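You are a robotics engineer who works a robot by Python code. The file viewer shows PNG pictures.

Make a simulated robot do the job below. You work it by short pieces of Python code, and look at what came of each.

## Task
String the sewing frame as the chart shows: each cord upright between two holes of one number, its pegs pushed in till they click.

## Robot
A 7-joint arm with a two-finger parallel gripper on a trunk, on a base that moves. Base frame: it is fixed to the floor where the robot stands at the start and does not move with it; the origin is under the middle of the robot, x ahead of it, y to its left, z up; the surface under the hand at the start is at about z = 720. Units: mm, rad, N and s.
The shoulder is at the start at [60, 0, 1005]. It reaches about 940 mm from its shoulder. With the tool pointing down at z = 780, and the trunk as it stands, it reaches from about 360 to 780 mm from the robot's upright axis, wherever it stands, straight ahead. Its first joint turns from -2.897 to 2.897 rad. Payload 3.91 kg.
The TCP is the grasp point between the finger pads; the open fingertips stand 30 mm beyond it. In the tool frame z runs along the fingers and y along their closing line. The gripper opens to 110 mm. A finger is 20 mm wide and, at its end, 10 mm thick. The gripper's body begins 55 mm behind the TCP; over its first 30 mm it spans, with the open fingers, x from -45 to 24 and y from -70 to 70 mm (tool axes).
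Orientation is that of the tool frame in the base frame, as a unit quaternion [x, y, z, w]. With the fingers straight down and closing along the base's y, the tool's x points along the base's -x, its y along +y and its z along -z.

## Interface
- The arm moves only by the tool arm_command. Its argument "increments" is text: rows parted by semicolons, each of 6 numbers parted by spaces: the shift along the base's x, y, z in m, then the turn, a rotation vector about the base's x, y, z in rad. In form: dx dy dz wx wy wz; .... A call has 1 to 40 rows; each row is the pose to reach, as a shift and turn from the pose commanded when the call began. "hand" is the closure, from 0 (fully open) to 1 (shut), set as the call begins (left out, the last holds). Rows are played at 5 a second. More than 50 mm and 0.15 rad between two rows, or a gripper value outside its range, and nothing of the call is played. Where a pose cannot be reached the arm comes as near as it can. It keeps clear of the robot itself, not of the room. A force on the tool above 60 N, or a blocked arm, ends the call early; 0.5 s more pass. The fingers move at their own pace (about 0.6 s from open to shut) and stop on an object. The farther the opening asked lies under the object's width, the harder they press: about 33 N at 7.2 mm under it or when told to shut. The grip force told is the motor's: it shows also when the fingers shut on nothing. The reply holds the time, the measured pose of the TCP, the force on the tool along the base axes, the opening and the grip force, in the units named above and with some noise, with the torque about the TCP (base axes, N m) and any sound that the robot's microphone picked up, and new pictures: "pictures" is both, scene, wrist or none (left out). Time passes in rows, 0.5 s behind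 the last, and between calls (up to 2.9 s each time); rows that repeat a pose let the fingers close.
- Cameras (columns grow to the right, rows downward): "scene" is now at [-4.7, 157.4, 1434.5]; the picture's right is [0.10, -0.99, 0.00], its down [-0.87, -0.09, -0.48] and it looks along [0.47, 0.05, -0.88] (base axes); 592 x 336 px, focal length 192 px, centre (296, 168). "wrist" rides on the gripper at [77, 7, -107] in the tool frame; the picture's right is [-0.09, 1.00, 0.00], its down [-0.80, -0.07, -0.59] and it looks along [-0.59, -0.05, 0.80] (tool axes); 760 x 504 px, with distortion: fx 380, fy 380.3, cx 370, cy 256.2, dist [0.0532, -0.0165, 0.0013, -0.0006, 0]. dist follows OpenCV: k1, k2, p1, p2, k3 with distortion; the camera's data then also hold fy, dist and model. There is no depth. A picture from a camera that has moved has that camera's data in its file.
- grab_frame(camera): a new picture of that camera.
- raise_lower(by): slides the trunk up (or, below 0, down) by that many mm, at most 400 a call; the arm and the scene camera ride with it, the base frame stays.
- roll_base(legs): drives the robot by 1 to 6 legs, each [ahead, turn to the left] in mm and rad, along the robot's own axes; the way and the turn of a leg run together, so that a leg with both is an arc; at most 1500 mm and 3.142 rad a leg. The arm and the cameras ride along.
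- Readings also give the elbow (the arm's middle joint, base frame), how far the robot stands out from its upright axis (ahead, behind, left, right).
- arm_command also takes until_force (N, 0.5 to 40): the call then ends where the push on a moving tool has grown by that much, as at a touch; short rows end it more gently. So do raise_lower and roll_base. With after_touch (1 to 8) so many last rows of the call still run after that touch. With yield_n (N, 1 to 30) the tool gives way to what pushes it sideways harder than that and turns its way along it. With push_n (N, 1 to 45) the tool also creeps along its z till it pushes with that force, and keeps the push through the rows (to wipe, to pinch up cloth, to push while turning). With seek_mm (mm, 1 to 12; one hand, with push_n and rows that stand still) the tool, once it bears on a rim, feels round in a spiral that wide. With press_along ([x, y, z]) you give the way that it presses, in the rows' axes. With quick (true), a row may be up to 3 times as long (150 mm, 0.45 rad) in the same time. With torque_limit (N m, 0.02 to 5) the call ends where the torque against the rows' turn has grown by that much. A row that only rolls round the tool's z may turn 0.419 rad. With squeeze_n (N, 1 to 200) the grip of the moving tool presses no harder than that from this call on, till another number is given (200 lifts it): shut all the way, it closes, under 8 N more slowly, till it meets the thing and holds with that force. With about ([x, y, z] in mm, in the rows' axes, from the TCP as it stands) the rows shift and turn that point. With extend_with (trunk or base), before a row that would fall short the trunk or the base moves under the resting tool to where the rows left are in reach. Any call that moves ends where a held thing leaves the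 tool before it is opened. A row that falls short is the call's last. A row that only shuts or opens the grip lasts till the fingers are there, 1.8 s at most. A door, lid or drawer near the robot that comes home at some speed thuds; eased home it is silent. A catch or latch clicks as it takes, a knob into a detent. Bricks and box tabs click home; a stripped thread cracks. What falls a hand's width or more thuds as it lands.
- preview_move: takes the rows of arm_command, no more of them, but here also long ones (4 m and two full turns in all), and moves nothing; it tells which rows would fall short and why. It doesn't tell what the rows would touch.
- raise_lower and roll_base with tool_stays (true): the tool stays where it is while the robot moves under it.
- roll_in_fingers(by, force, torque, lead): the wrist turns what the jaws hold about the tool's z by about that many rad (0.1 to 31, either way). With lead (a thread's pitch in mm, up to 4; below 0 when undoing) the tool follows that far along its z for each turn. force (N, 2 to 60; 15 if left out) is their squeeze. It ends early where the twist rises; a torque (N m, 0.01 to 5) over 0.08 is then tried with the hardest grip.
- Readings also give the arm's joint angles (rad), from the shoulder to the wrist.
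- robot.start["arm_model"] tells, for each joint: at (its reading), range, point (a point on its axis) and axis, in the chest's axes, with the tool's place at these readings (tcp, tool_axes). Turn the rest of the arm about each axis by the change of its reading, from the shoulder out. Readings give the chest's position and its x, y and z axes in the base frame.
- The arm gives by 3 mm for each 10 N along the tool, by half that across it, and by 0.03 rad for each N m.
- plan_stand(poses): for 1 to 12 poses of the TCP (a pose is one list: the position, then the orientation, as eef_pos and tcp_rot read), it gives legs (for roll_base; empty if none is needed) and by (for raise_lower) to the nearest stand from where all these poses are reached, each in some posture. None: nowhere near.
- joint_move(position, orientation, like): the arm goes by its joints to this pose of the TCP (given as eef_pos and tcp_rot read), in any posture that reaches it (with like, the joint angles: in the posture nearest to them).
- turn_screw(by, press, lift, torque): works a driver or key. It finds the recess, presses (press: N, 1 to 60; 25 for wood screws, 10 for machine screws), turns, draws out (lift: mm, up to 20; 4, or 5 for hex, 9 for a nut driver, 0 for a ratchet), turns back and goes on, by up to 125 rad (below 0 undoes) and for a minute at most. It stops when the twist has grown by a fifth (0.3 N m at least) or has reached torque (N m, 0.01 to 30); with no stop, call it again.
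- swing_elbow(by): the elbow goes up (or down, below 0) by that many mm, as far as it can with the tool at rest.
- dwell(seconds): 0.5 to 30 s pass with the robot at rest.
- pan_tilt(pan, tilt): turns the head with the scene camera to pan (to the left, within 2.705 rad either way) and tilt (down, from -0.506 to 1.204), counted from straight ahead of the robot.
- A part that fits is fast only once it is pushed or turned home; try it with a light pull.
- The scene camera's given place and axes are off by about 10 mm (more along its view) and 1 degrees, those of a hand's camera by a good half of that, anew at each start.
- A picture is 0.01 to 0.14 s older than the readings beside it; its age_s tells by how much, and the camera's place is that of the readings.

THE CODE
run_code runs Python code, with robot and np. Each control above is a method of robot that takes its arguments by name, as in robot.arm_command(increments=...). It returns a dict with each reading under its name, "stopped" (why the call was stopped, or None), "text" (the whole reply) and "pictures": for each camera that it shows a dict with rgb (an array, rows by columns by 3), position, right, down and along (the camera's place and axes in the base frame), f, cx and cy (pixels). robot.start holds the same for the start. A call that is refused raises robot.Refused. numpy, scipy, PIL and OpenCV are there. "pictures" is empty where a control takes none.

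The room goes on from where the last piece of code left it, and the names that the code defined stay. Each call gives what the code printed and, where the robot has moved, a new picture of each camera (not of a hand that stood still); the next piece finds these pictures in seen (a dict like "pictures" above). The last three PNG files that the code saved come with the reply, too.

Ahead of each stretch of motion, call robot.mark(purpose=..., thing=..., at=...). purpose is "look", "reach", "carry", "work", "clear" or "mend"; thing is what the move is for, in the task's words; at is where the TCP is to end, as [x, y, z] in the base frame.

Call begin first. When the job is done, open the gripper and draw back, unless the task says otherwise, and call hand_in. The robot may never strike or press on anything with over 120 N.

Request:
begin()

```text
The code runs in /workdir/runs/start0.
clock: 0.0
eef_pos: [420.9, -165.7, 1147.6]
tcp_rot: [-0.001, 1.0, 0.001, 0.0]
ft_force: [0.9, 0.7, -0.9]
ft_torque: [0.0, 0.02, -0.02]
gripper_width: 110.0
grasp_force: 0.0
joint angles: [0.372, 0.023, -0.059, 1.744, 0.002, 1.374, -0.431]
elbow: [103.7, -20.1, 1383.2]
trunk travel left (down, up): [-450.0, 160.0]
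robot x, y, heading: [-1.8, 1.0, 0.003]
stands out: [473.0, 250.0, 258.0, 258.0]
chest position: [-0.3, 0.5, 1004.9]
chest axes: [[1.0, 0.0, 0.0], [0.0, 1.0, 0.0], [0.0, 0.0, 1.0]]
head pan, tilt: [0.101, 1.073]
at 0 s; pictures: scene, wrist
```

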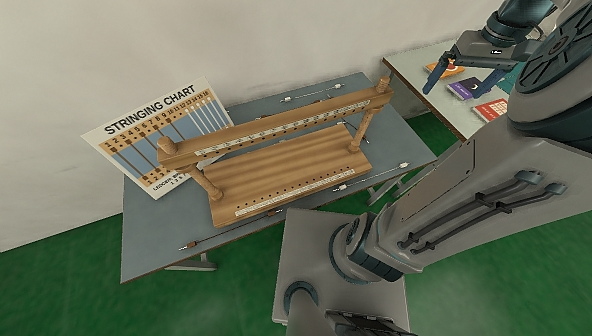

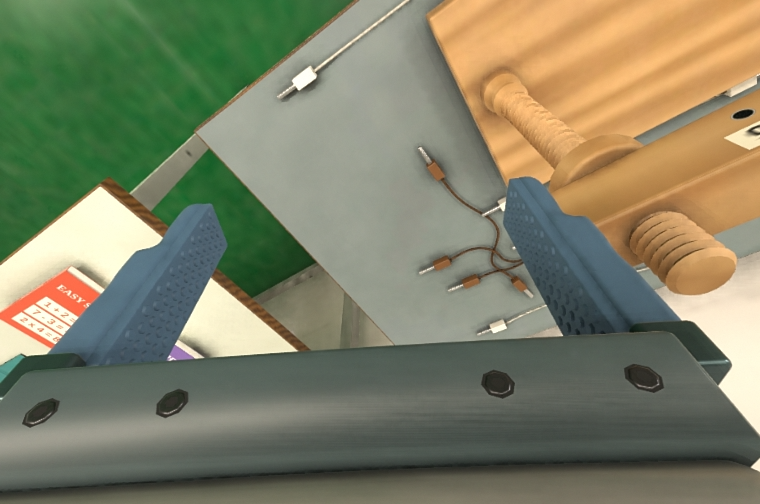

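```python
from PIL import Image
import cv2, json
print({k:v for k,v in robot.start.items() if k!='pictures'})
for k,p in robot.start['pictures'].items():
    print(k,{a:b for a,b in p.items() if a!='rgb'})
s=robot.start['pictures']['scene']['rgb']
Image.fromarray(s[40:300,60:460]).resize((1600,1040),Image.LANCZOS).save('a.png')
Image.fromarray(s[65:210,70:245]).resize((1400,1160),Image.LANCZOS).save('b.png')
```

```text
{'stopped': None, 'text': 'clock: 0.0\neef_pos: [420.9, -165.7, 1147.6]\ntcp_rot: [-0.001, 1.0, 0.001, 0.0]\nft_force: [0.9, 0.7, -0.9]\nft_torque: [0.0, 0.02, -0.02]\ngripper_width: 110.0\ngrasp_force: 0.0\njoint angles: [0.372, 0.023, -0.059, 1.744, 0.002, 1.374, -0.431]\nelbow: [103.7, -20.1, 1383.2]\ntrunk travel left (down, up): [-450.0, 160.0]\nrobot x, y, heading: [-1.8, 1.0, 0.003]\nstands out: [473.0, 250.0, 258.0, 258.0]\nchest position: [-0.3, 0.5, 1004.9]\nchest axes: [[1.0, 0.0, 0.0], [0.0, 1.0, 0.0], [0.0, 0.0, 1.0]]\nhead pan, tilt: [0.101, 1.073]', 'clock': 0.0, 'eef_pos': [420.9, -165.7, 1147.6], 'tcp_rot': [-0.001, 1.0, 0.001, 0.0], 'ft_force': [0.9, 0.7, -0.9], 'ft_torque': [0.0, 0.02, -0.02], 'gripper_width': 110.0, 'grasp_force': 0.0, 'joint angles': [0.372, 0.023, -0.059, 1.744, 0.002, 1.374, -0.431], 'elbow': [103.7, -20.1, 1383.2], 'trunk travel left (down, up)': [-450.0, 160.0], 'robot x, y, heading': [-1.8, 1.0, 0.003], 'stands out': [473.0, 250.0, 258.0, 258.0], 'chest position': [-0.3, 0.5, 1004.9], 'chest axes': [[1.0, 0.0, 0.0], [0.0, 1.0, 0.0], [0.0, 0.0, 1.0]], 'head pan, tilt': [0.101, 1.073], 'arm_model': {'at': [0.37193, 0.02339, -0.05882, 1.74428, 0.00122, 1.37392, -0.4311], 'range': [[-2.86234, 2.86234], [-1.46608, 2.05949], [-2.56563, 2.56563], [0.03491, 2.56563], [-2.86234, 2.86234], [-2.00713, 2.00713], [-3.00197,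 3.00197]], 'point': [[60.0, 0.0, -159.9], [60.0, 0.0, 0.1], [62.5, -1.0, 114.0], [102.6, -19.1, 379.1], [209.1, -68.0, 394.2], [421.2, -165.5, 347.7], [421.2, -165.5, 277.7]], 'axis': [[0.0, 0.0, -1.0], [0.3634, 0.9316, 0.0], [0.0218, -0.0086, 0.9997], [0.4176, 0.9086, -0.0013], [0.891, -0.4097, -0.1957], [0.4178, 0.9085, -0.0002], [-0.0001, -0.0002, -1.0]], 'slides': [False, False, False, False, False, False, False], 'tcp': [421.2, -165.6, 142.7], 'tool_axes': [[-1.0, 0.0, 0.0001], [0.0, 1.0, -0.0002], [-0.0001, -0.0002, -1.0]]}}
scene {'position': array([  -4.7,  157.4, 1434.5]), 'right': array([ 0.1019, -0.9948,  0.    ]), 'down': array([-0.8743, -0.0896, -0.4771]), 'along': array([ 0.4746,  0.0486, -0.8789]), 'f': 192.5, 'cx': 296.0, 'cy': 168.0, 'age_s': 0.085}
wrist {'position': array([ 343.8, -158.9, 1253.8]), 'right': array([8.780e-02, 9.961e-01, 3.000e-04]), 'down': array([ 0.8012, -0.0709,  0.5942]), 'along': array([ 0.5919, -0.052 , -0.8043]), 'f': 380.0, 'cx': 370.0, 'cy': 256.2, 'fy': 380.3, 'dist': array([ 0.0532, -0.0165,  0.0013, -0.0006,  0.    ]), 'model': 'radial', 'age_s': 0.078}
at 0 s; pictures: a.png, b.png
```

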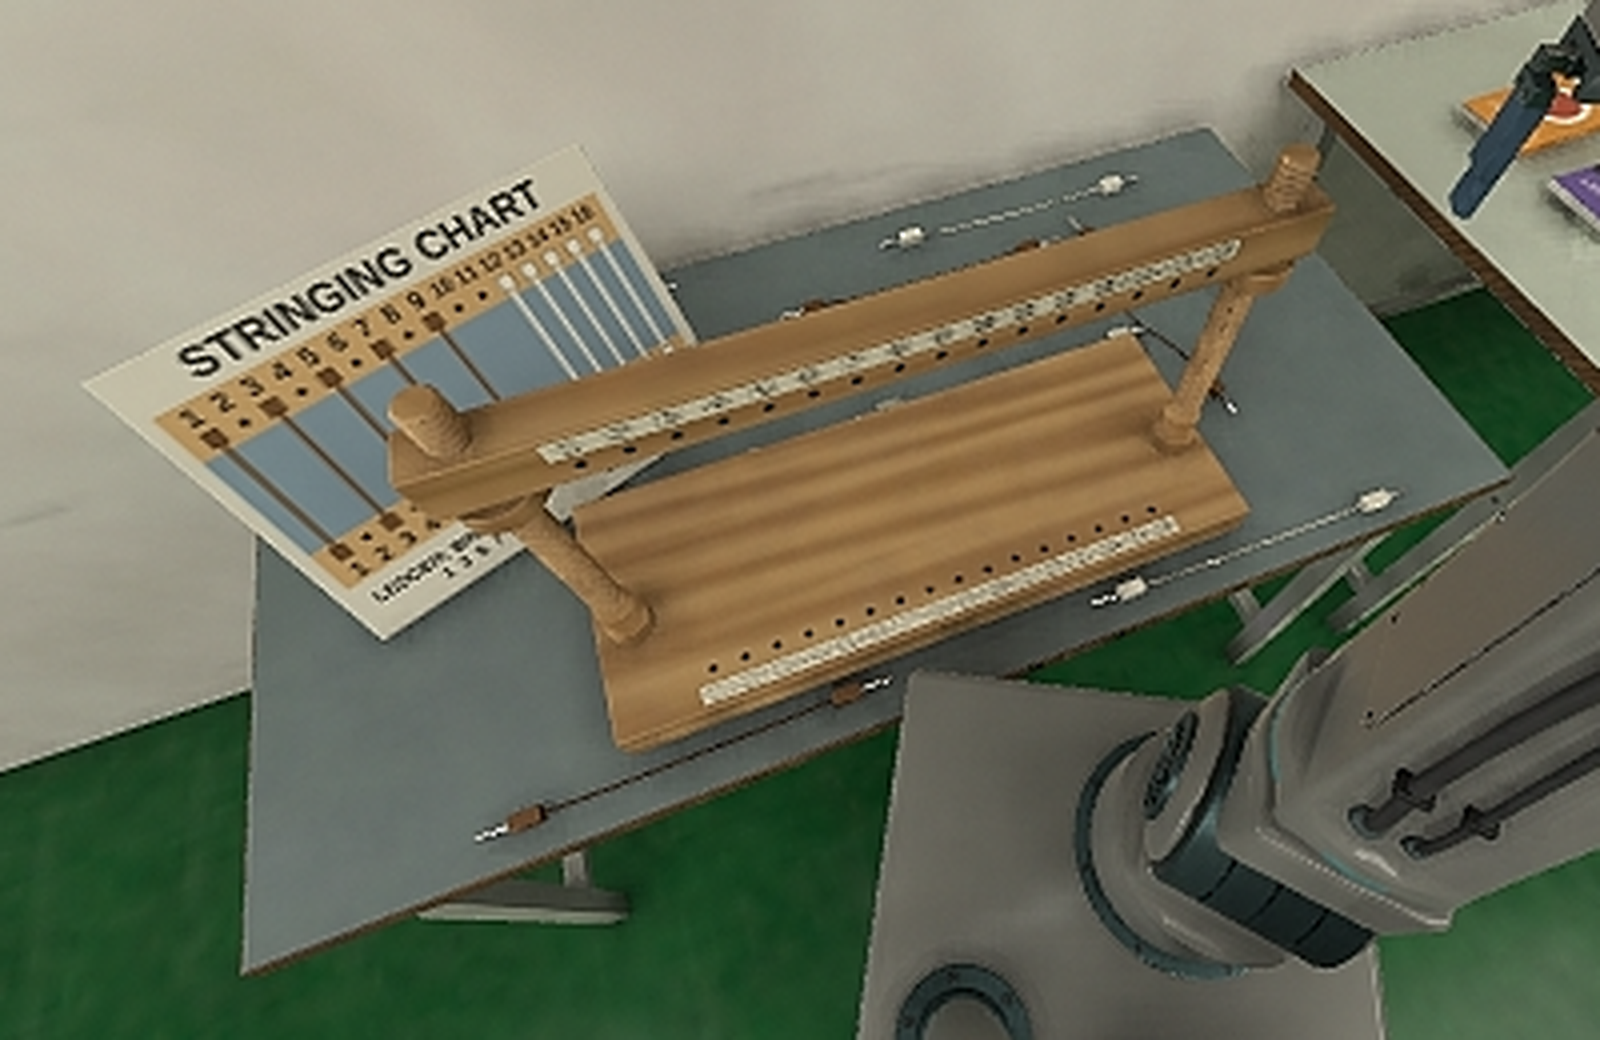

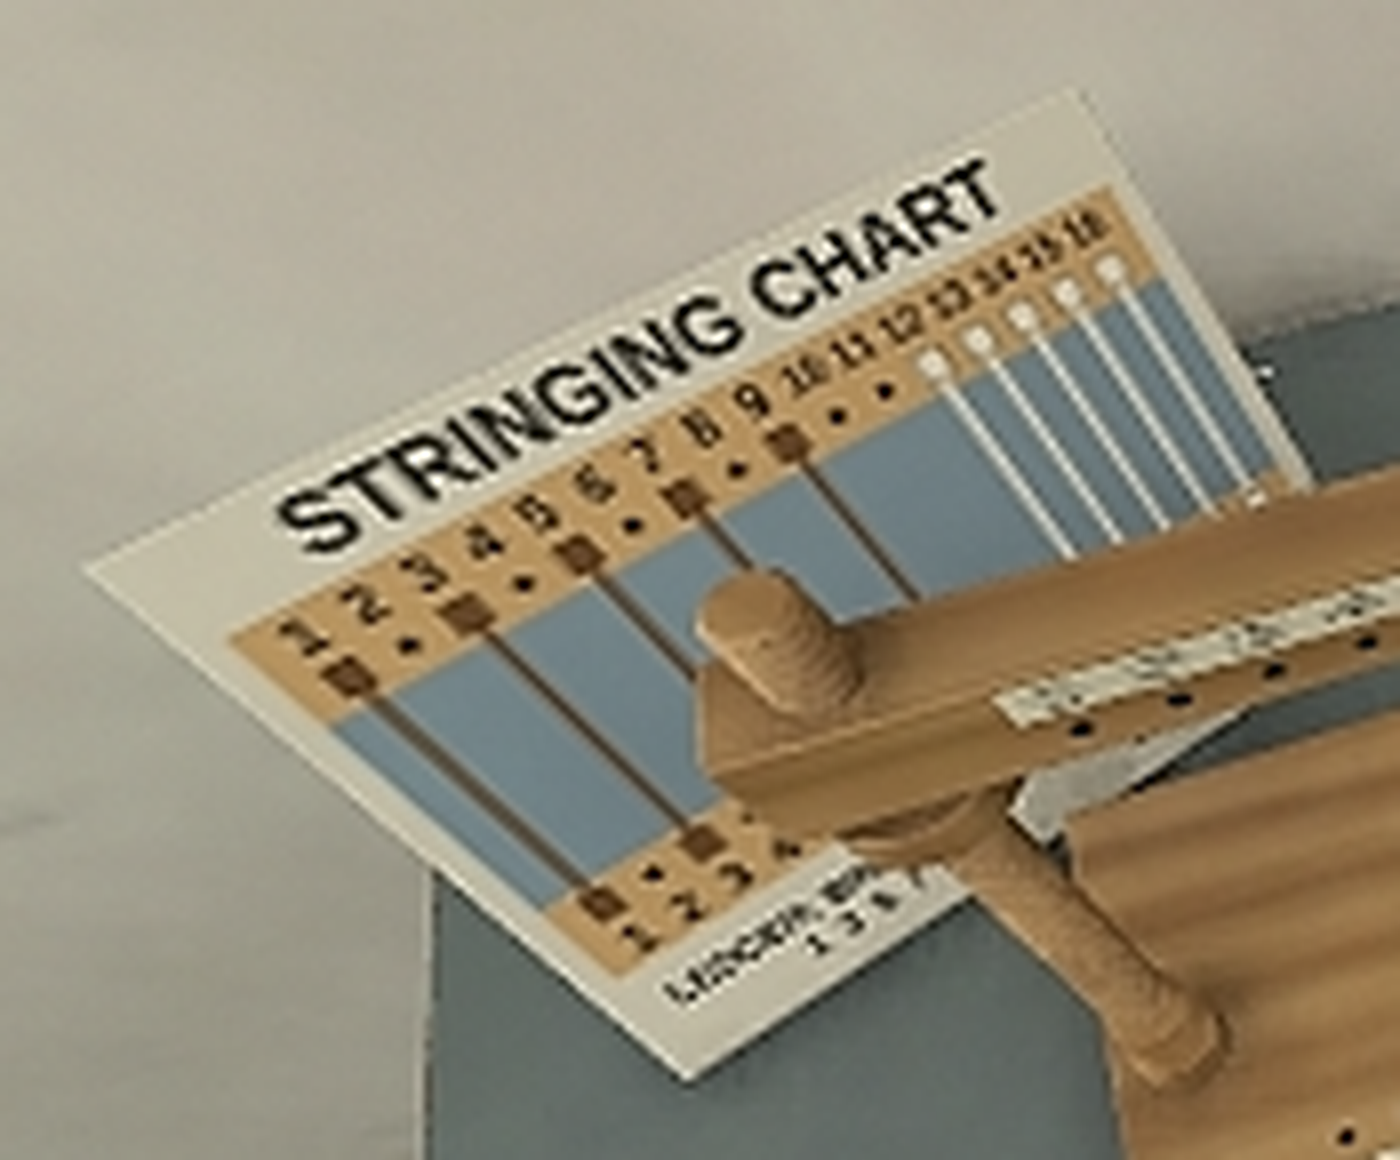

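```python
from scipy.spatial.transform import Rotation as Rot
def ray(p,u,v):
    if 'dist' in p:
        K=np.array([[p['f'],0,p['cx']],[0,p.get('fy',p['f']),p['cy']],[0,0,1.]])
        x,y=cv2.undistortPoints(np.array([[[u,v]]],float),K,np.array(p['dist'],float))[0,0]
    else:
        x,y=(u-p['cx'])/p['f'],(v-p['cy'])/p['f']
    d=np.array(p['along'])+x*np.array(p['right'])+y*np.array(p['down'])
    return np.array(p['position'],float),d/np.linalg.norm(d)
def onz(p,u,v,z):
    o,d=ray(p,u,v); return o+d*(z-o[2])/d[2]
def proj(p,P):
    P=np.atleast_2d(P)-np.array(p['position'])
    c=np.stack([P@p['right'],P@p['down'],P@p['along']],1)
    if 'dist' in p:
        K=np.array([[p['f'],0,p['cx']],[0,p.get('fy',p['f']),p['cy']],[0,0,1.]])
        return cv2.projectPoints(c.astype(float),np.zeros(3),np.zeros(3),K,np.array(p['dist'],float))[0][:,0]
    return np.stack([p['cx']+p['f']*c[:,0]/c[:,2],p['cy']+p['f']*c[:,1]/c[:,2]],1)
def grab(cam,n=1):
    ps=[robot.grab_frame(camera=cam)['pictures'][cam] for i in range(n)]
    p=dict(ps[-1]); p['rgb']=np.mean([q['rgb'].astype(float) for q in ps],0).round().astype(np.uint8); return p
def crop(p,x0,y0,x1,y1,s,name,grid=True,gam=1.0):
    im=p['rgb'] if isinstance(p,dict) else p
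    a=im[y0:y1,x0:x1]
    if gam!=1: a=(255*(a/255.)**gam).astype(np.uint8)
    a=cv2.resize(a,None,fx=s,fy=s,interpolation=cv2.INTER_CUBIC).copy()
    if grid:
        st=10 if s>=6 else (20 if s>=3 else 50)
        for x in range((x0//st+1)*st,x1,st):
            X=int((x-x0+.5)*s); cv2.line(a,(X,0),(X,8),(255,255,0),1); cv2.putText(a,str(x),(X-12,20),0,.4,(255,255,0),1)
        for y in range((y0//st+1)*st,y1,st):
            Y=int((y-y0+.5)*s); cv2.line(a,(0,Y),(8,Y),(255,255,0),1); cv2.putText(a,str(y),(10,Y+4),0,.4,(255,255,0),1)
    Image.fromarray(a).save(name)
S0=grab('scene',8); W0=grab('wrist',6)
crop(S0,140,120,300,270,8,'a.png'); crop(S0,260,60,440,210,8,'b.png'); crop(W0,380,0,760,350,4,'c.png')
for n,(u,v) in dict(tFL=(121,283),tFR=(437,160),tBR=(363,72),h1=(238.3,206.7),h16=(348,167.3)).items(): print(n,onz(S0,u,v,720).round(),onz(S0,u,v,750).round())
```

```text
tFL [-91. 710. 720.] [-87. 686. 750.]
tFR [ 482. -405.  720.] [ 462. -381.  750.]
tBR [1050. -125.  720.] [1006. -113.  750.]
h1 [192. 398. 720.] [184. 388. 750.]
h16 [407. -22. 720.] [390. -14. 750.]
at 0 s; pictures: a.png, b.png, c.png
```

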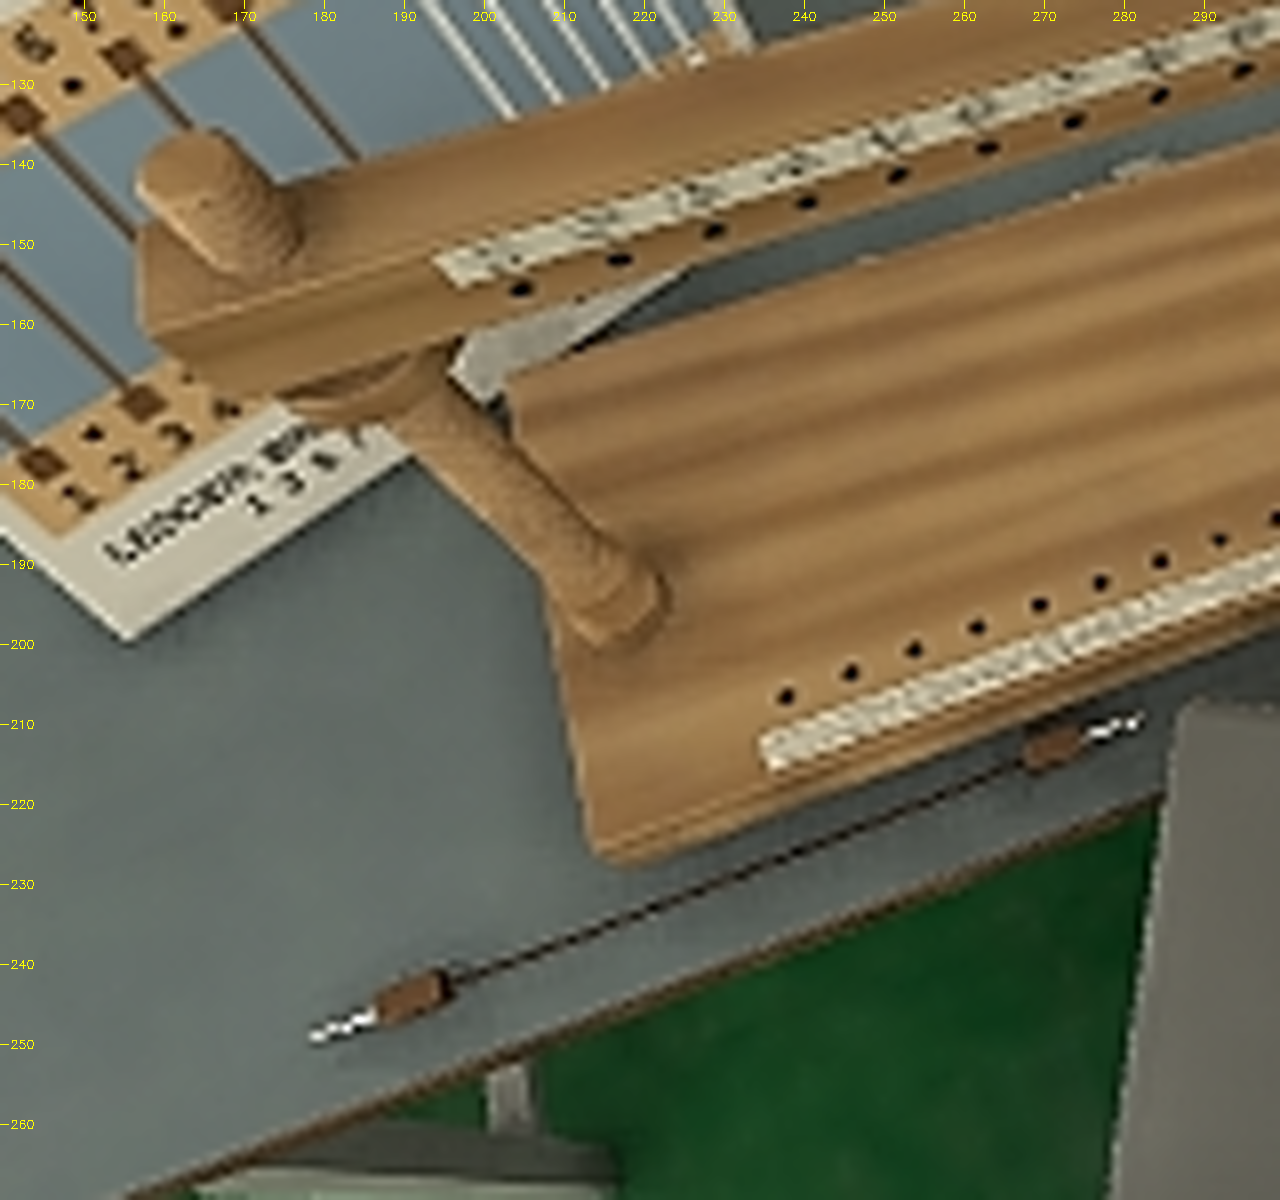

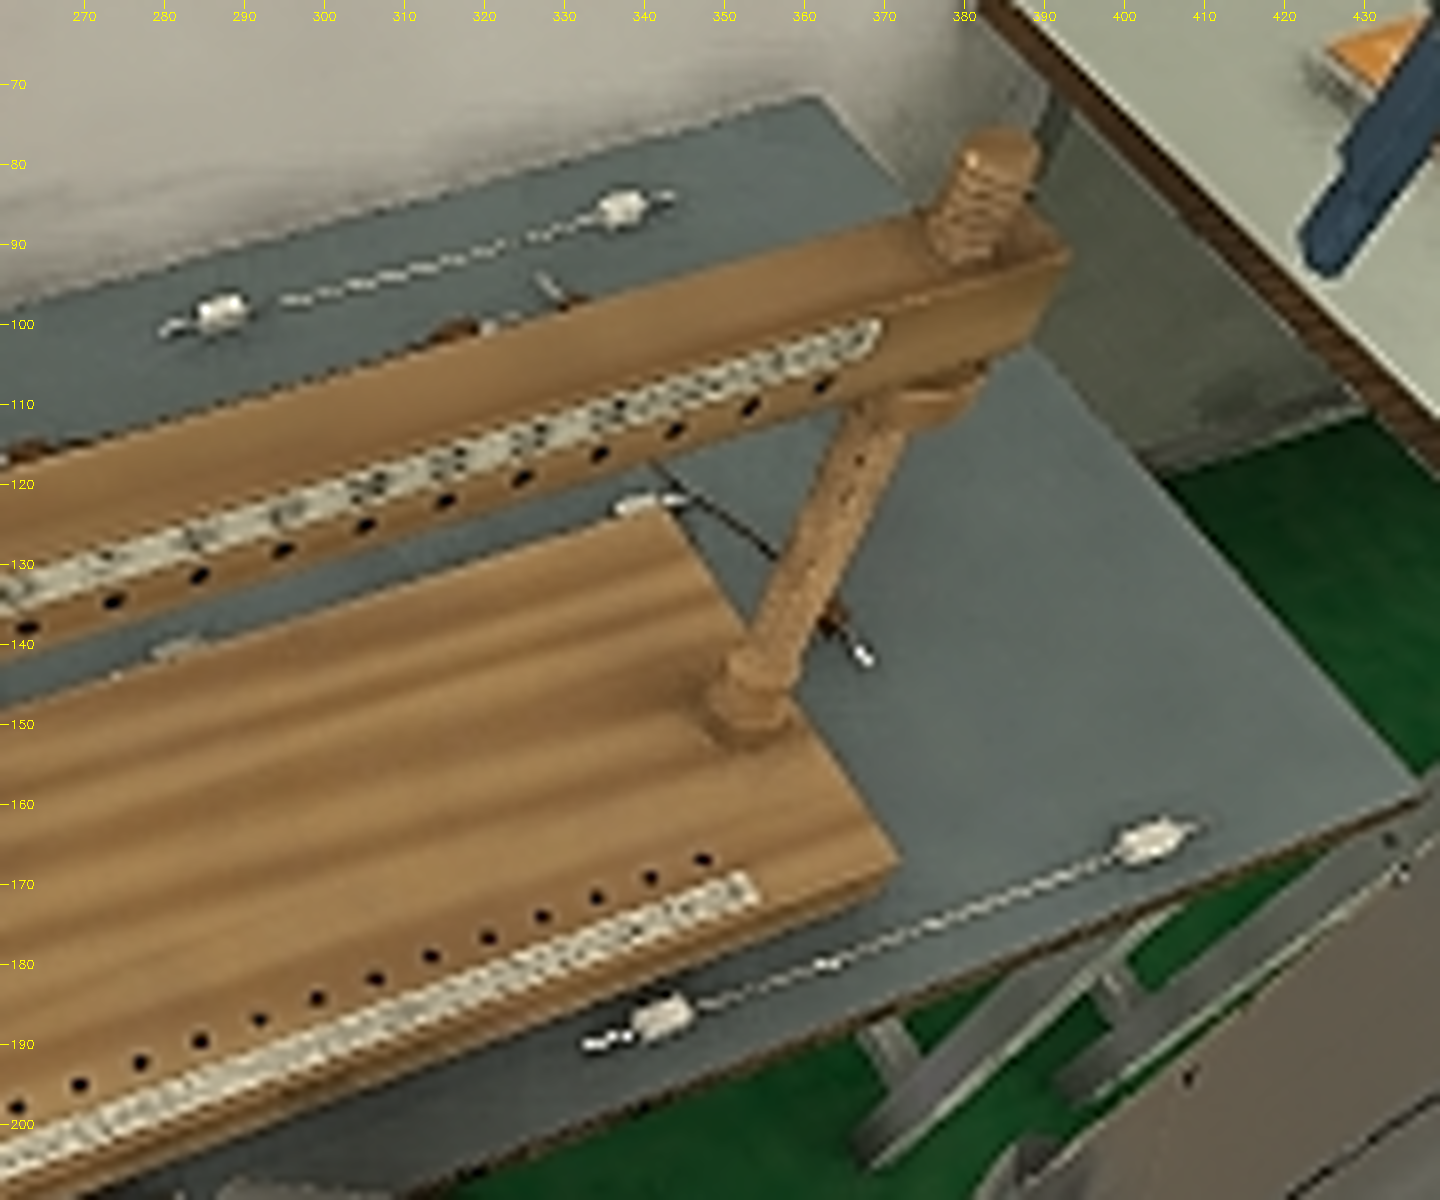

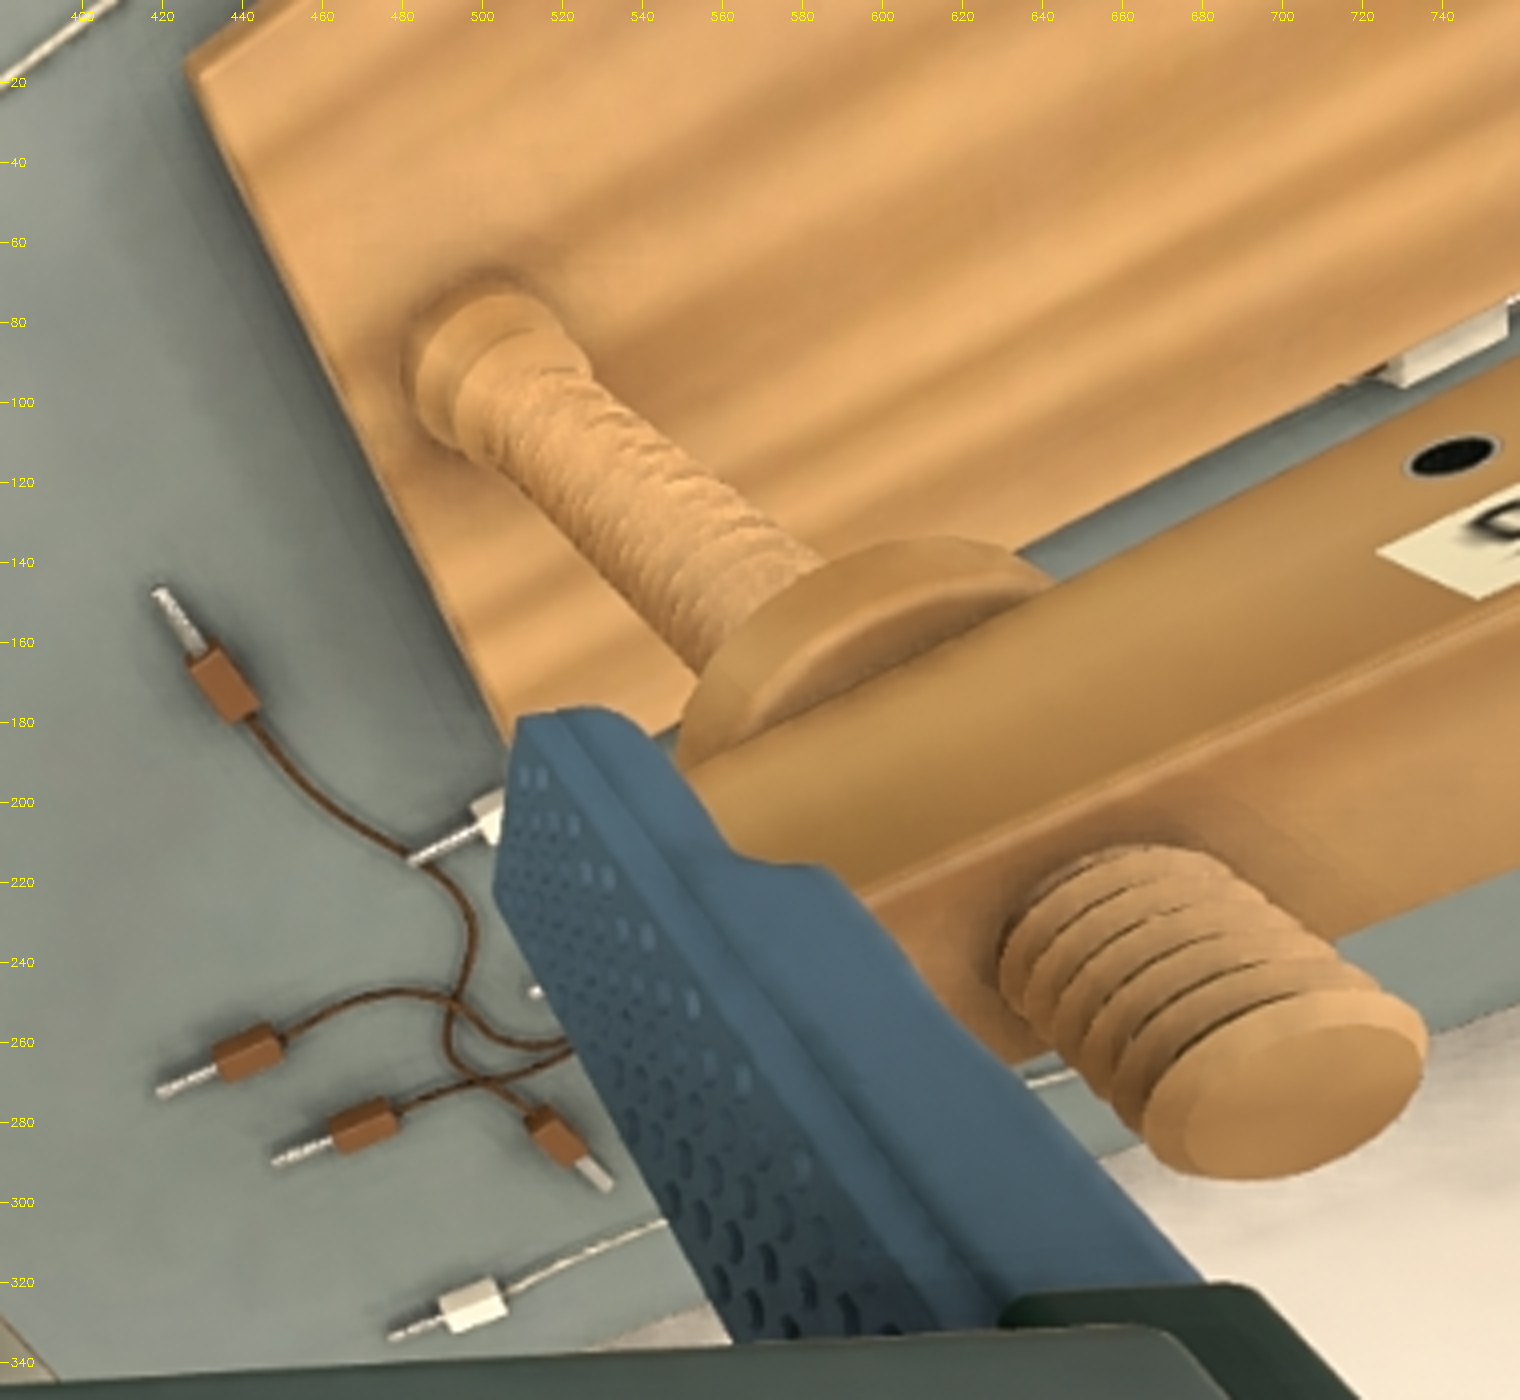

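```python
def tri(*obs):
    A=np.zeros((3,3));b=np.zeros(3);rs=[]
    for p,u,v in obs:
        o,d=ray(p,u,v);M=np.eye(3)-np.outer(d,d);A+=M;b+=M@o;rs.append((o,M))
    X=np.linalg.solve(A,b);return X,[round(float(np.linalg.norm(M@(X-o))),1) for o,M in rs]
np.set_printoptions(precision=2,suppress=True,linewidth=160)
print('hole16 top',tri((S0,362.3,107.6),(W0,742,113.7)))
print('board corner',tri((S0,372,166.7),(W0,428,18)))
print('post top',tri((S0,384.5,78.5),(W0,705,274)))
print('white tip',tri((S0,409,162.8),(W0,279,97)))
print('brown tip',tri((S0,368,142),(W0,419,147)))
print('far white tip',tri((S0,343.5,84),(W0,477,334)))
print('table corner',tri((S0,438,159),(W0,195,131)))
def blob(p,u,v,r=3):
    g=p['rgb'].astype(float).mean(2)
    for it in range(3):
        x,y=int(round(u)),int(round(v)); w=g[y-r:y+r+1,x-r:x+r+1]
        bg=np.median(np.r_[w[0],w[-1],w[:,0],w[:,-1]]); m=np.clip(bg*0.8-w,0,None)
        yy,xx=np.mgrid[y-r:y+r+1,x-r:x+r+1]; u,v=(m*xx).sum()/m.sum(),(m*yy).sum()/m.sum()
    return u,v
lo=[(237.7,206.5),(245.8,203.5),(253.7,200.6),(261.6,197.8),(269.4,195),(277,192.3),(284.5,189.6),(292,187),(299.2,184.2),(306.4,181.7),(313.4,179),(320.5,176.6),(327.3,174),(334,171.6),(340.8,169.2),(347.4,167)]
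hi=[(204.5,155.5),(216.8,151.8),(228.7,148.2),(240.3,144.7),(251.7,141.3),(263,137.8),(273.7,134.6),(284.4,131.4),(294.8,128.2),(305.2,125),(315.2,122),(324.7,119.2),(334.4,116.2),(343.8,113.3),(353.3,110.3),(362.3,107.6)]
lo=[blob(S0,*q,2) for q in lo]; hi=[blob(S0,*q,2) for q in hi]
for z in (740,745,750):
    L=np.array([onz(S0,*q,z) for q in lo]); print(z,L[0],L[-1],np.linalg.norm(np.diff(L,axis=0),axis=1))
for z in (950,980,1010):
    L=np.array([onz(S0,*q,z) for q in hi]); print(z,L[0],L[-1],np.linalg.norm(np.diff(L,axis=0),axis=1))
```

```text
hole16 top (array([ 415.16,   18.38, 1050.84]), [5.5, 5.5])
board corner (array([ 388.89, -101.4 ,  773.63]), [0.7, 0.7])
post top (array([ 460.  ,  -23.12, 1114.42]), [7.5, 7.5])
white tip (array([ 470.14, -295.85,  697.77]), [0.2, 0.2])
brown tip (array([ 541.07, -109.28,  733.49]), [2.9, 2.9])
far white tip (array([911.5 ,  -4.37, 746.25]), [7.4, 7.4])
table corner (array([ 506.84, -430.24,  693.65]), [1.5, 1.5])
740 [186.42 393.65 740.  ] [396.57 -14.53 740.  ] [30.65 30.71 30.55 30.99 31.06 30.22 30.66 30.53 30.59 30.73 30.39 30.83 30.32 30.46 30.5 ]
745 [185.04 391.95 745.  ] [393.69 -13.29 745.  ] [30.43 30.49 30.33 30.76 30.84 30.   30.44 30.31 30.37 30.51 30.17 30.61 30.1  30.24 30.28]
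750 [183.66 390.25 750.  ] [390.8  -12.05 750.  ] [30.21 30.27 30.11 30.54 30.62 29.79 30.22 30.09 30.15 30.28 29.95 30.39 29.88 30.02 30.06]
950 [270.89 457.66 950.  ] [516.09 -19.75 950.  ] [36.06 35.79 35.67 35.88 36.09 35.77 35.64 35.65 35.73 35.63 34.96 35.73 35.92 36.42 35.78]
980 [253.83 439.07 980.  ] [483.84  -8.78 980.  ] [33.83 33.58 33.47 33.66 33.85 33.55 33.43 33.44 33.52 33.42 32.79 33.52 33.69 34.17 33.56]
1010 [ 236.76  420.47 1010.  ] [ 451.59    2.19 1010.  ] [31.59 31.36 31.26 31.44 31.62 31.34 31.23 31.23 31.31 31.22 30.63 31.3  31.47 31.91 31.35]
at 0 s; pictures: none, as the robot has not moved
```

```python
crop(S0,0,0,592,336,2.7,'a.png',gam=0.75)
crop(S0,260,170,460,336,7,'b.png',gam=0.7)
L=np.array([onz(S0,*q,752) for q in lo]); d=L[0]-L[-1]; d/=np.linalg.norm(d)
Bv=d; Av=np.array([d[1],-d[0],0]); print('heading',np.arctan2(Av[1],Av[0]))
RF=np.stack([Av,Bv,[0,0,1]],1)
F=lambda P:np.asarray(P)@RF
Wd=lambda P:np.asarray(P)@RF.T
for n,(u,v,z) in dict(tFL=(121,283,720),tFR=(437,159,720),tBR=(362,71.5,720),h1=(*lo[0],752),h16=(*lo[-1],752),H1=(*hi[0],1029),H16=(*hi[-1],1029),
  bFL=(213.5,226,752),bFR=(372,166.7,752),bBR=(342,122.7,752),bBL=(202.5,167,752),
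  br1=(178.5,249,727),br1a=(186.5,246,727),br1b=(195.5,242.7,727),br1c=(267.5,214.3,727),br1d=(274.5,211.7,727),br1e=(282,209.3,727),
  w1=(332.5,190,727),w1e=(409,162.7,727),wf=(279.5,101,727),wfe=(343.7,84,727),b2=(368,142,727),b3=(327,94,727),b4=(316,101,727),b5=(263,116,727),w2=(340,122,727),w3=(281,140.5,727),w4=(248,152,727),w5=(228,111,727),
  ch1=(155.5,199.5,720),plate=(286.5,208,845),plate2=(273,320,845),plate3=(358,214,845),t2=(382,60,720),t2b=(466,141,720),leg1=(215,267,20),leg1b=(163,268,20),leg2=(368,204,20)).items(): print(n,F(onz(S0,u,v,z)).round(),onz(S0,u,v,z).round())
```

```text
heading 0.47546767140320706
tFL [244. 672. 720.] [-91. 710. 720.]
tFR [ 247. -584.  720.] [ 488. -406.  720.]
tBR [ 882. -588.  720.] [1054. -119.  720.]
h1 [341. 263. 752.] [183. 390. 752.]
h16 [ 341. -189.  752.] [390. -12. 752.]
H1 [ 388.  260. 1029.] [ 226.  409. 1029.]
H16 [ 388. -189. 1029.] [ 431.    9. 1029.]
bFL [304. 357. 752.] [107. 456. 752.]
bFR [ 306. -282.  752.] [ 401. -110.  752.]
bBR [ 557. -278.  752.] [623.   8. 752.]
bBL [555. 357. 752.] [330. 572. 752.]
br1 [279. 489. 727.] [ 24. 562. 727.]
br1a [279. 462. 727.] [ 36. 539. 727.]
br1b [279. 432. 727.] [ 50. 512. 727.]
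br1c [282. 171. 727.] [173. 282. 727.]
br1d [282. 144. 727.] [185. 257. 727.]
br1e [281. 115. 727.] [197. 231. 727.]
w1 [281. -96. 727.] [294.  44. 727.]
w1e [ 274. -454.  727.] [ 452. -278.  727.]
wf [822. -62. 727.] [760. 321. 727.]
wfe [ 818. -432.  727.] [925. -10. 727.]
b2 [ 431. -349.  727.] [ 543. -113.  727.]
b3 [ 780. -313.  727.] [837.  79. 727.]
b4 [ 754. -237.  727.] [779. 134. 727.]
b5 [754.  47. 727.] [649. 387. 727.]
w2 [ 583. -287.  727.] [649.  12. 727.]
w3 [582.  14. 727.] [512. 279. 727.]
w4 [576. 169. 727.] [435. 414. 727.]
w5 [850. 200. 727.] [664. 567. 727.]
ch1 [498. 559. 720.] [187. 725. 720.]
plate [244. 105. 845.] [169. 205. 845.]
plate2 [ -6. 231. 845.] [-112.  203.  845.]
plate3 [146. -94. 845.] [173. -17. 845.]
t2 [ 933. -758.  720.] [1177. -247.  720.]
t2b [ 276. -774.  720.] [ 600. -562.  720.]
leg1 [290. 623.  20.] [-27. 687.  20.]
leg1b [408. 940.  20.] [ -67. 1023.   20.]
leg2 [ 294. -533.   20.] [ 506. -340.   20.]
at 0 s; pictures: a.png, b.png
```

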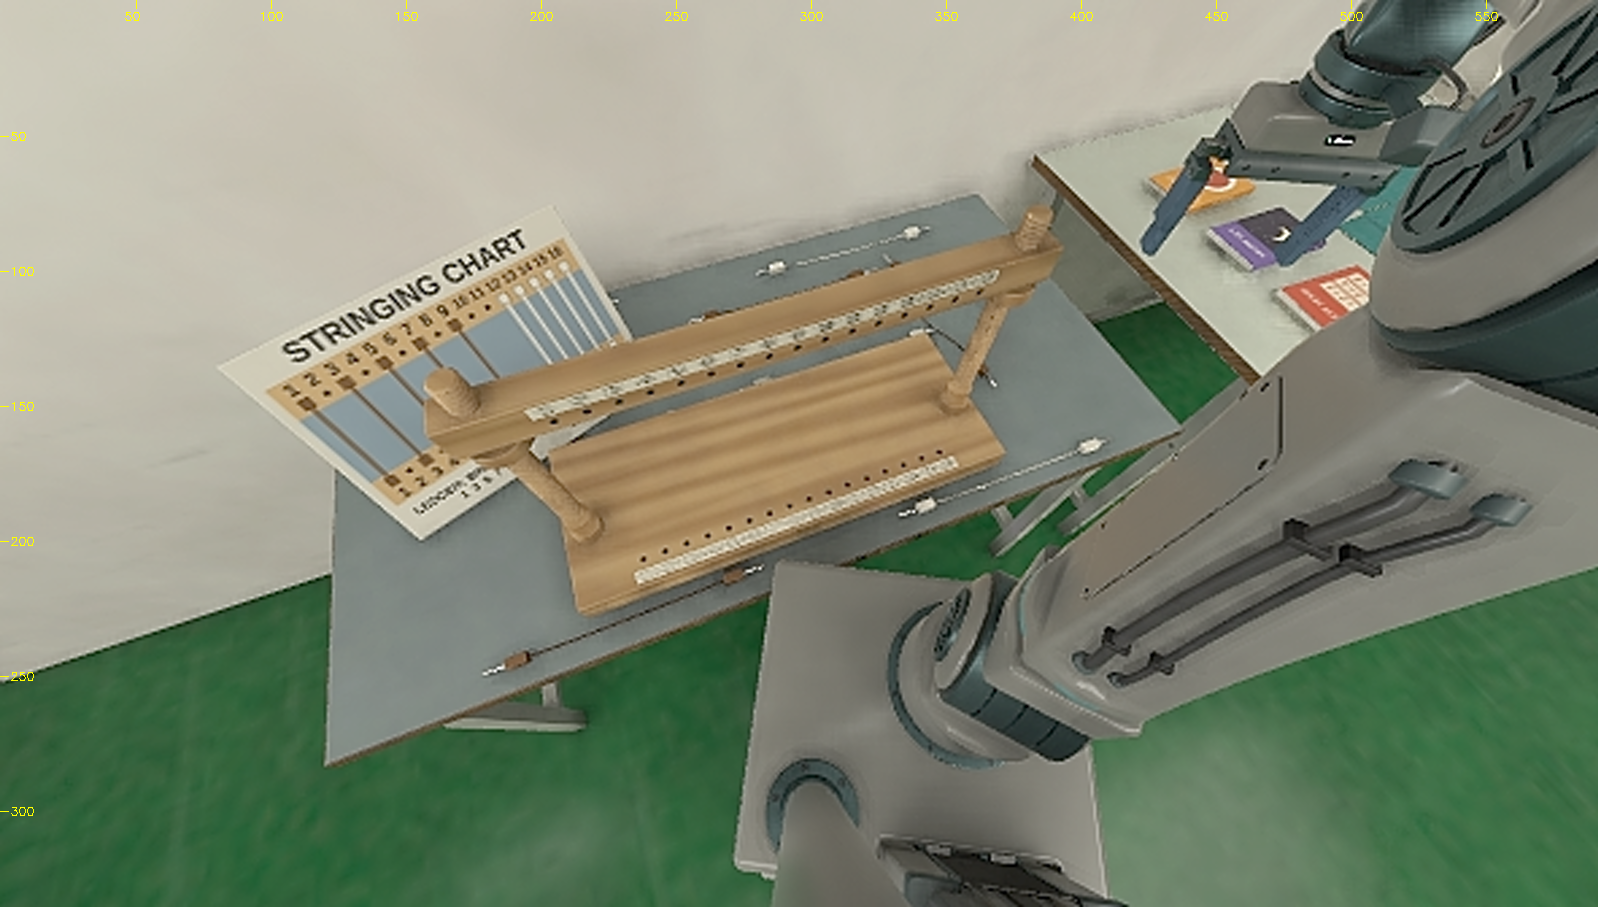

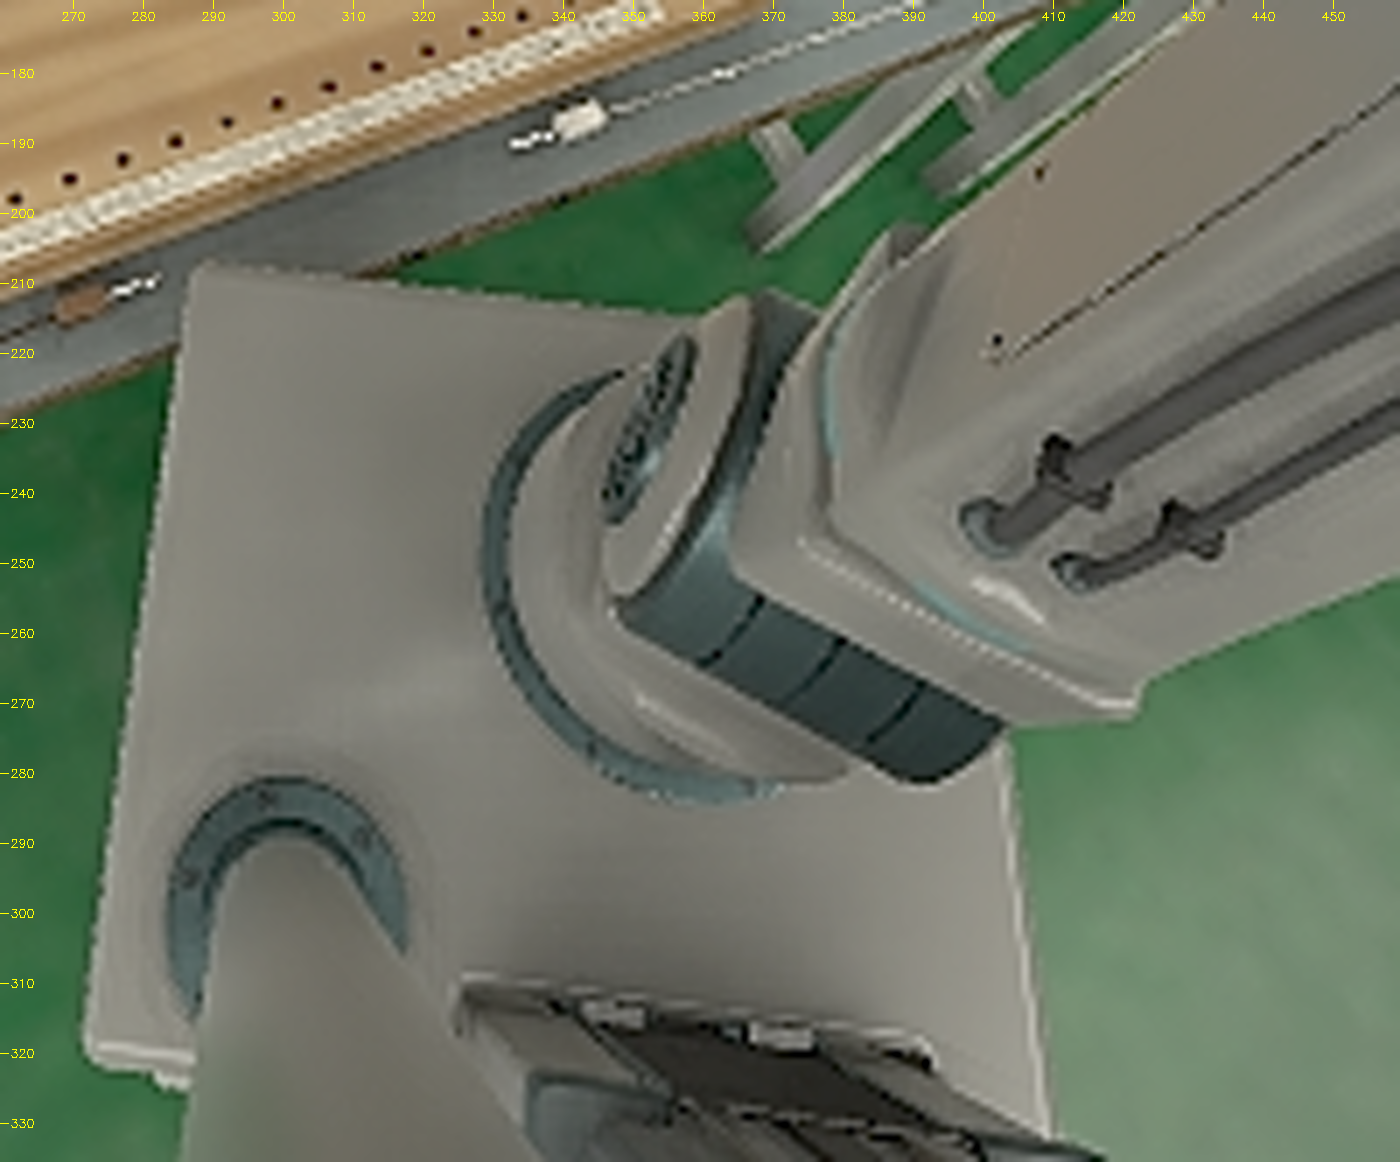

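```python
AM=robot.start['arm_model']
q0=np.array(AM['at']); PT=np.array(AM['point']); AX=np.array(AM['axis']); AX/=np.linalg.norm(AX,axis=1)[:,None]; QR=np.array(AM['range'])
T0=np.eye(4); T0[:3,:3]=Rot.from_matrix(np.array(AM['tool_axes']).T).as_matrix(); T0[:3,3]=AM['tcp']
def rodr(k,t):
    K=np.array([[0,-k[2],k[1]],[k[2],0,-k[0]],[-k[1],k[0],0]]); return np.eye(3)+np.sin(t)*K+(1-np.cos(t))*K@K
def fk(q,C=np.eye(4)):
    T=C.copy(); pts=[];axs=[]
    for i in range(7):
        pts.append(T[:3,:3]@PT[i]+T[:3,3]); axs.append(T[:3,:3]@AX[i])
        R=rodr(AX[i],q[i]-q0[i]); M=np.eye(4); M[:3,:3]=R; M[:3,3]=PT[i]-R@PT[i]; T=T@M
    return T@T0,np.array(pts),np.array(axs)
T,p,a=fk(np.zeros(7)); print(T);print(p);print(a)
print([m for m in dir(robot) if not m.startswith('_')])
r=robot.preview_move(increments='0.1 0.3 0.1 0 0 0; 0.3 0.35 -0.35 0 0 0'); print(r)
def toolR(p,theta,opt='U',hdir=None):
    # p: pin direction; hdir: direction the tool z has when theta=0
    p=np.array(p,float);p/=np.linalg.norm(p); h=np.array(hdir,float); h=h-p*(h@p); h/=np.linalg.norm(h)
    z=np.cos(theta)*h+np.sin(theta)*p; x=-(np.cos(theta)*p-np.sin(theta)*h)
    if opt=='D': x=-x
    return np.stack([x,np.cross(z,x),z],1)
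def pose7(Pf,Rf): return list(Wd(Pf))+list(Rot.from_matrix(RF@Rf).as_quat())
print(robot.plan_stand(poses=[pose7([820,-100,755],toolR([0,1,0],.5,'U',[0,0,-1]))]))
print(robot.plan_stand(poses=[pose7([320,0,780],toolR([0,0,-1],.5,'U',[1,0,0]))]))
```

```text
[[  1.     0.     0.    60.04]
 [ -0.     1.    -0.    -0.13]
 [ -0.     0.     1.   935.08]
 [  0.     0.     0.     1.  ]]
[[  60.      0.   -159.9 ]
 [  60.      0.      0.1 ]
 [  60.03   -0.02  114.03]
 [  97.82   -0.09  380.09]
 [  60.09   -0.07  492.06]
 [  60.04   -0.05  730.08]
 [  60.04   -0.04  800.08]]
[[ 0.  0. -1.]
 [-0.  1.  0.]
 [ 0. -0.  1.]
 [ 0.  1.  0.]
 [ 0.  0.  1.]
 [ 0.  1.  0.]
 [ 0. -0.  1.]]
['Refused', 'start']
{'stopped': None, 'text': 'every row is in reach', 'every row is in reach': '', 'pictures': {}}
{'stopped': None, 'text': 'legs: [[0.0, 0.321], [237.2, 0.0], [0.0, -0.321]]\nby: 100.0', 'legs': [[0.0, 0.321], [237.2, 0.0], [0.0, -0.321]], 'by': 100.0, 'pictures': {}}
{'stopped': None, 'text': 'legs: [[0.0, 1.107], [-167.7, 0.0], [0.0, -1.107]]\nby: 0.0', 'legs': [[0.0, 1.107], [-167.7, 0.0], [0.0, -1.107]], 'by': 0.0, 'pictures': {}}
at 0 s; pictures: scene, wrist
```

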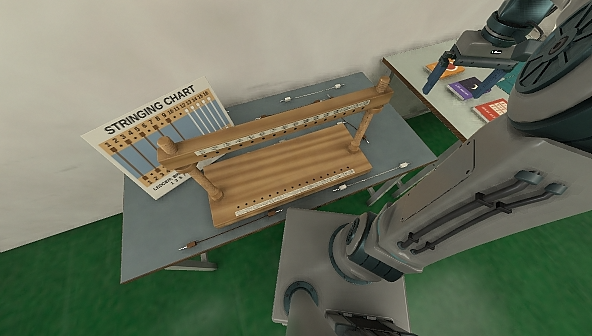

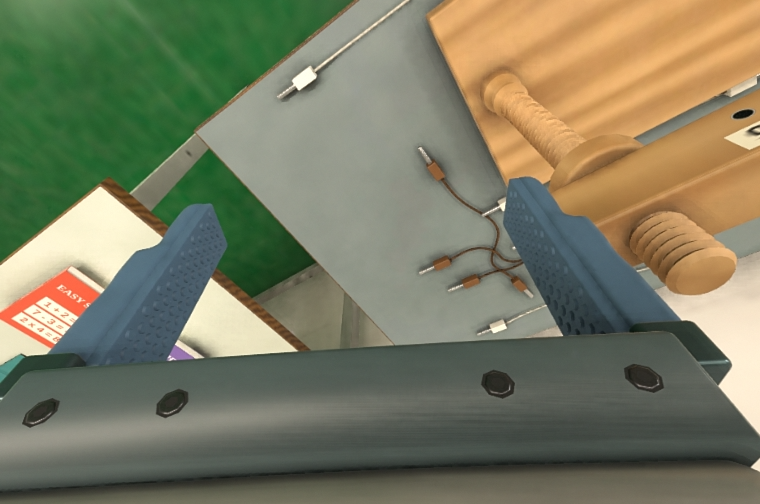

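```python
robot.mark(purpose='look',thing='cords behind the sewing frame',at=[421,-166,1297])
r=robot.raise_lower(by=150); print(r['text'])
S1=grab('scene',8); W1=grab('wrist',6)
crop(S1,190,80,390,200,8,'a.png'); crop(W1,300,0,760,350,3.5,'b.png')
```

```text
clock: 2.4
eef_pos: [421.9, -166.1, 1297.3]
tcp_rot: [-0.001, 1.0, 0.001, 0.0]
ft_force: [-0.6, 0.6, -0.4]
ft_torque: [0.03, 0.04, -0.01]
gripper_width: 110.0
grasp_force: 0.0
joint angles: [0.314, 0.024, -0.119, 1.745, 0.002, 1.374, -0.431]
elbow: [101.5, -18.1, 1535.7]
trunk travel left (down, up): [-600.0, 10.0]
robot x, y, heading: [-1.8, 1.0, 0.003]
stands out: [473.0, 250.0, 258.0, 258.0]
chest position: [-0.1, 1.1, 1155.9]
chest axes: [[1.0, 0.0, 0.0], [0.0, 1.0, -0.0001], [0.0, 0.0001, 1.0]]
head pan, tilt: [0.101, 1.073]
at 2 s; pictures: scene, wrist, a.png, b.png
```

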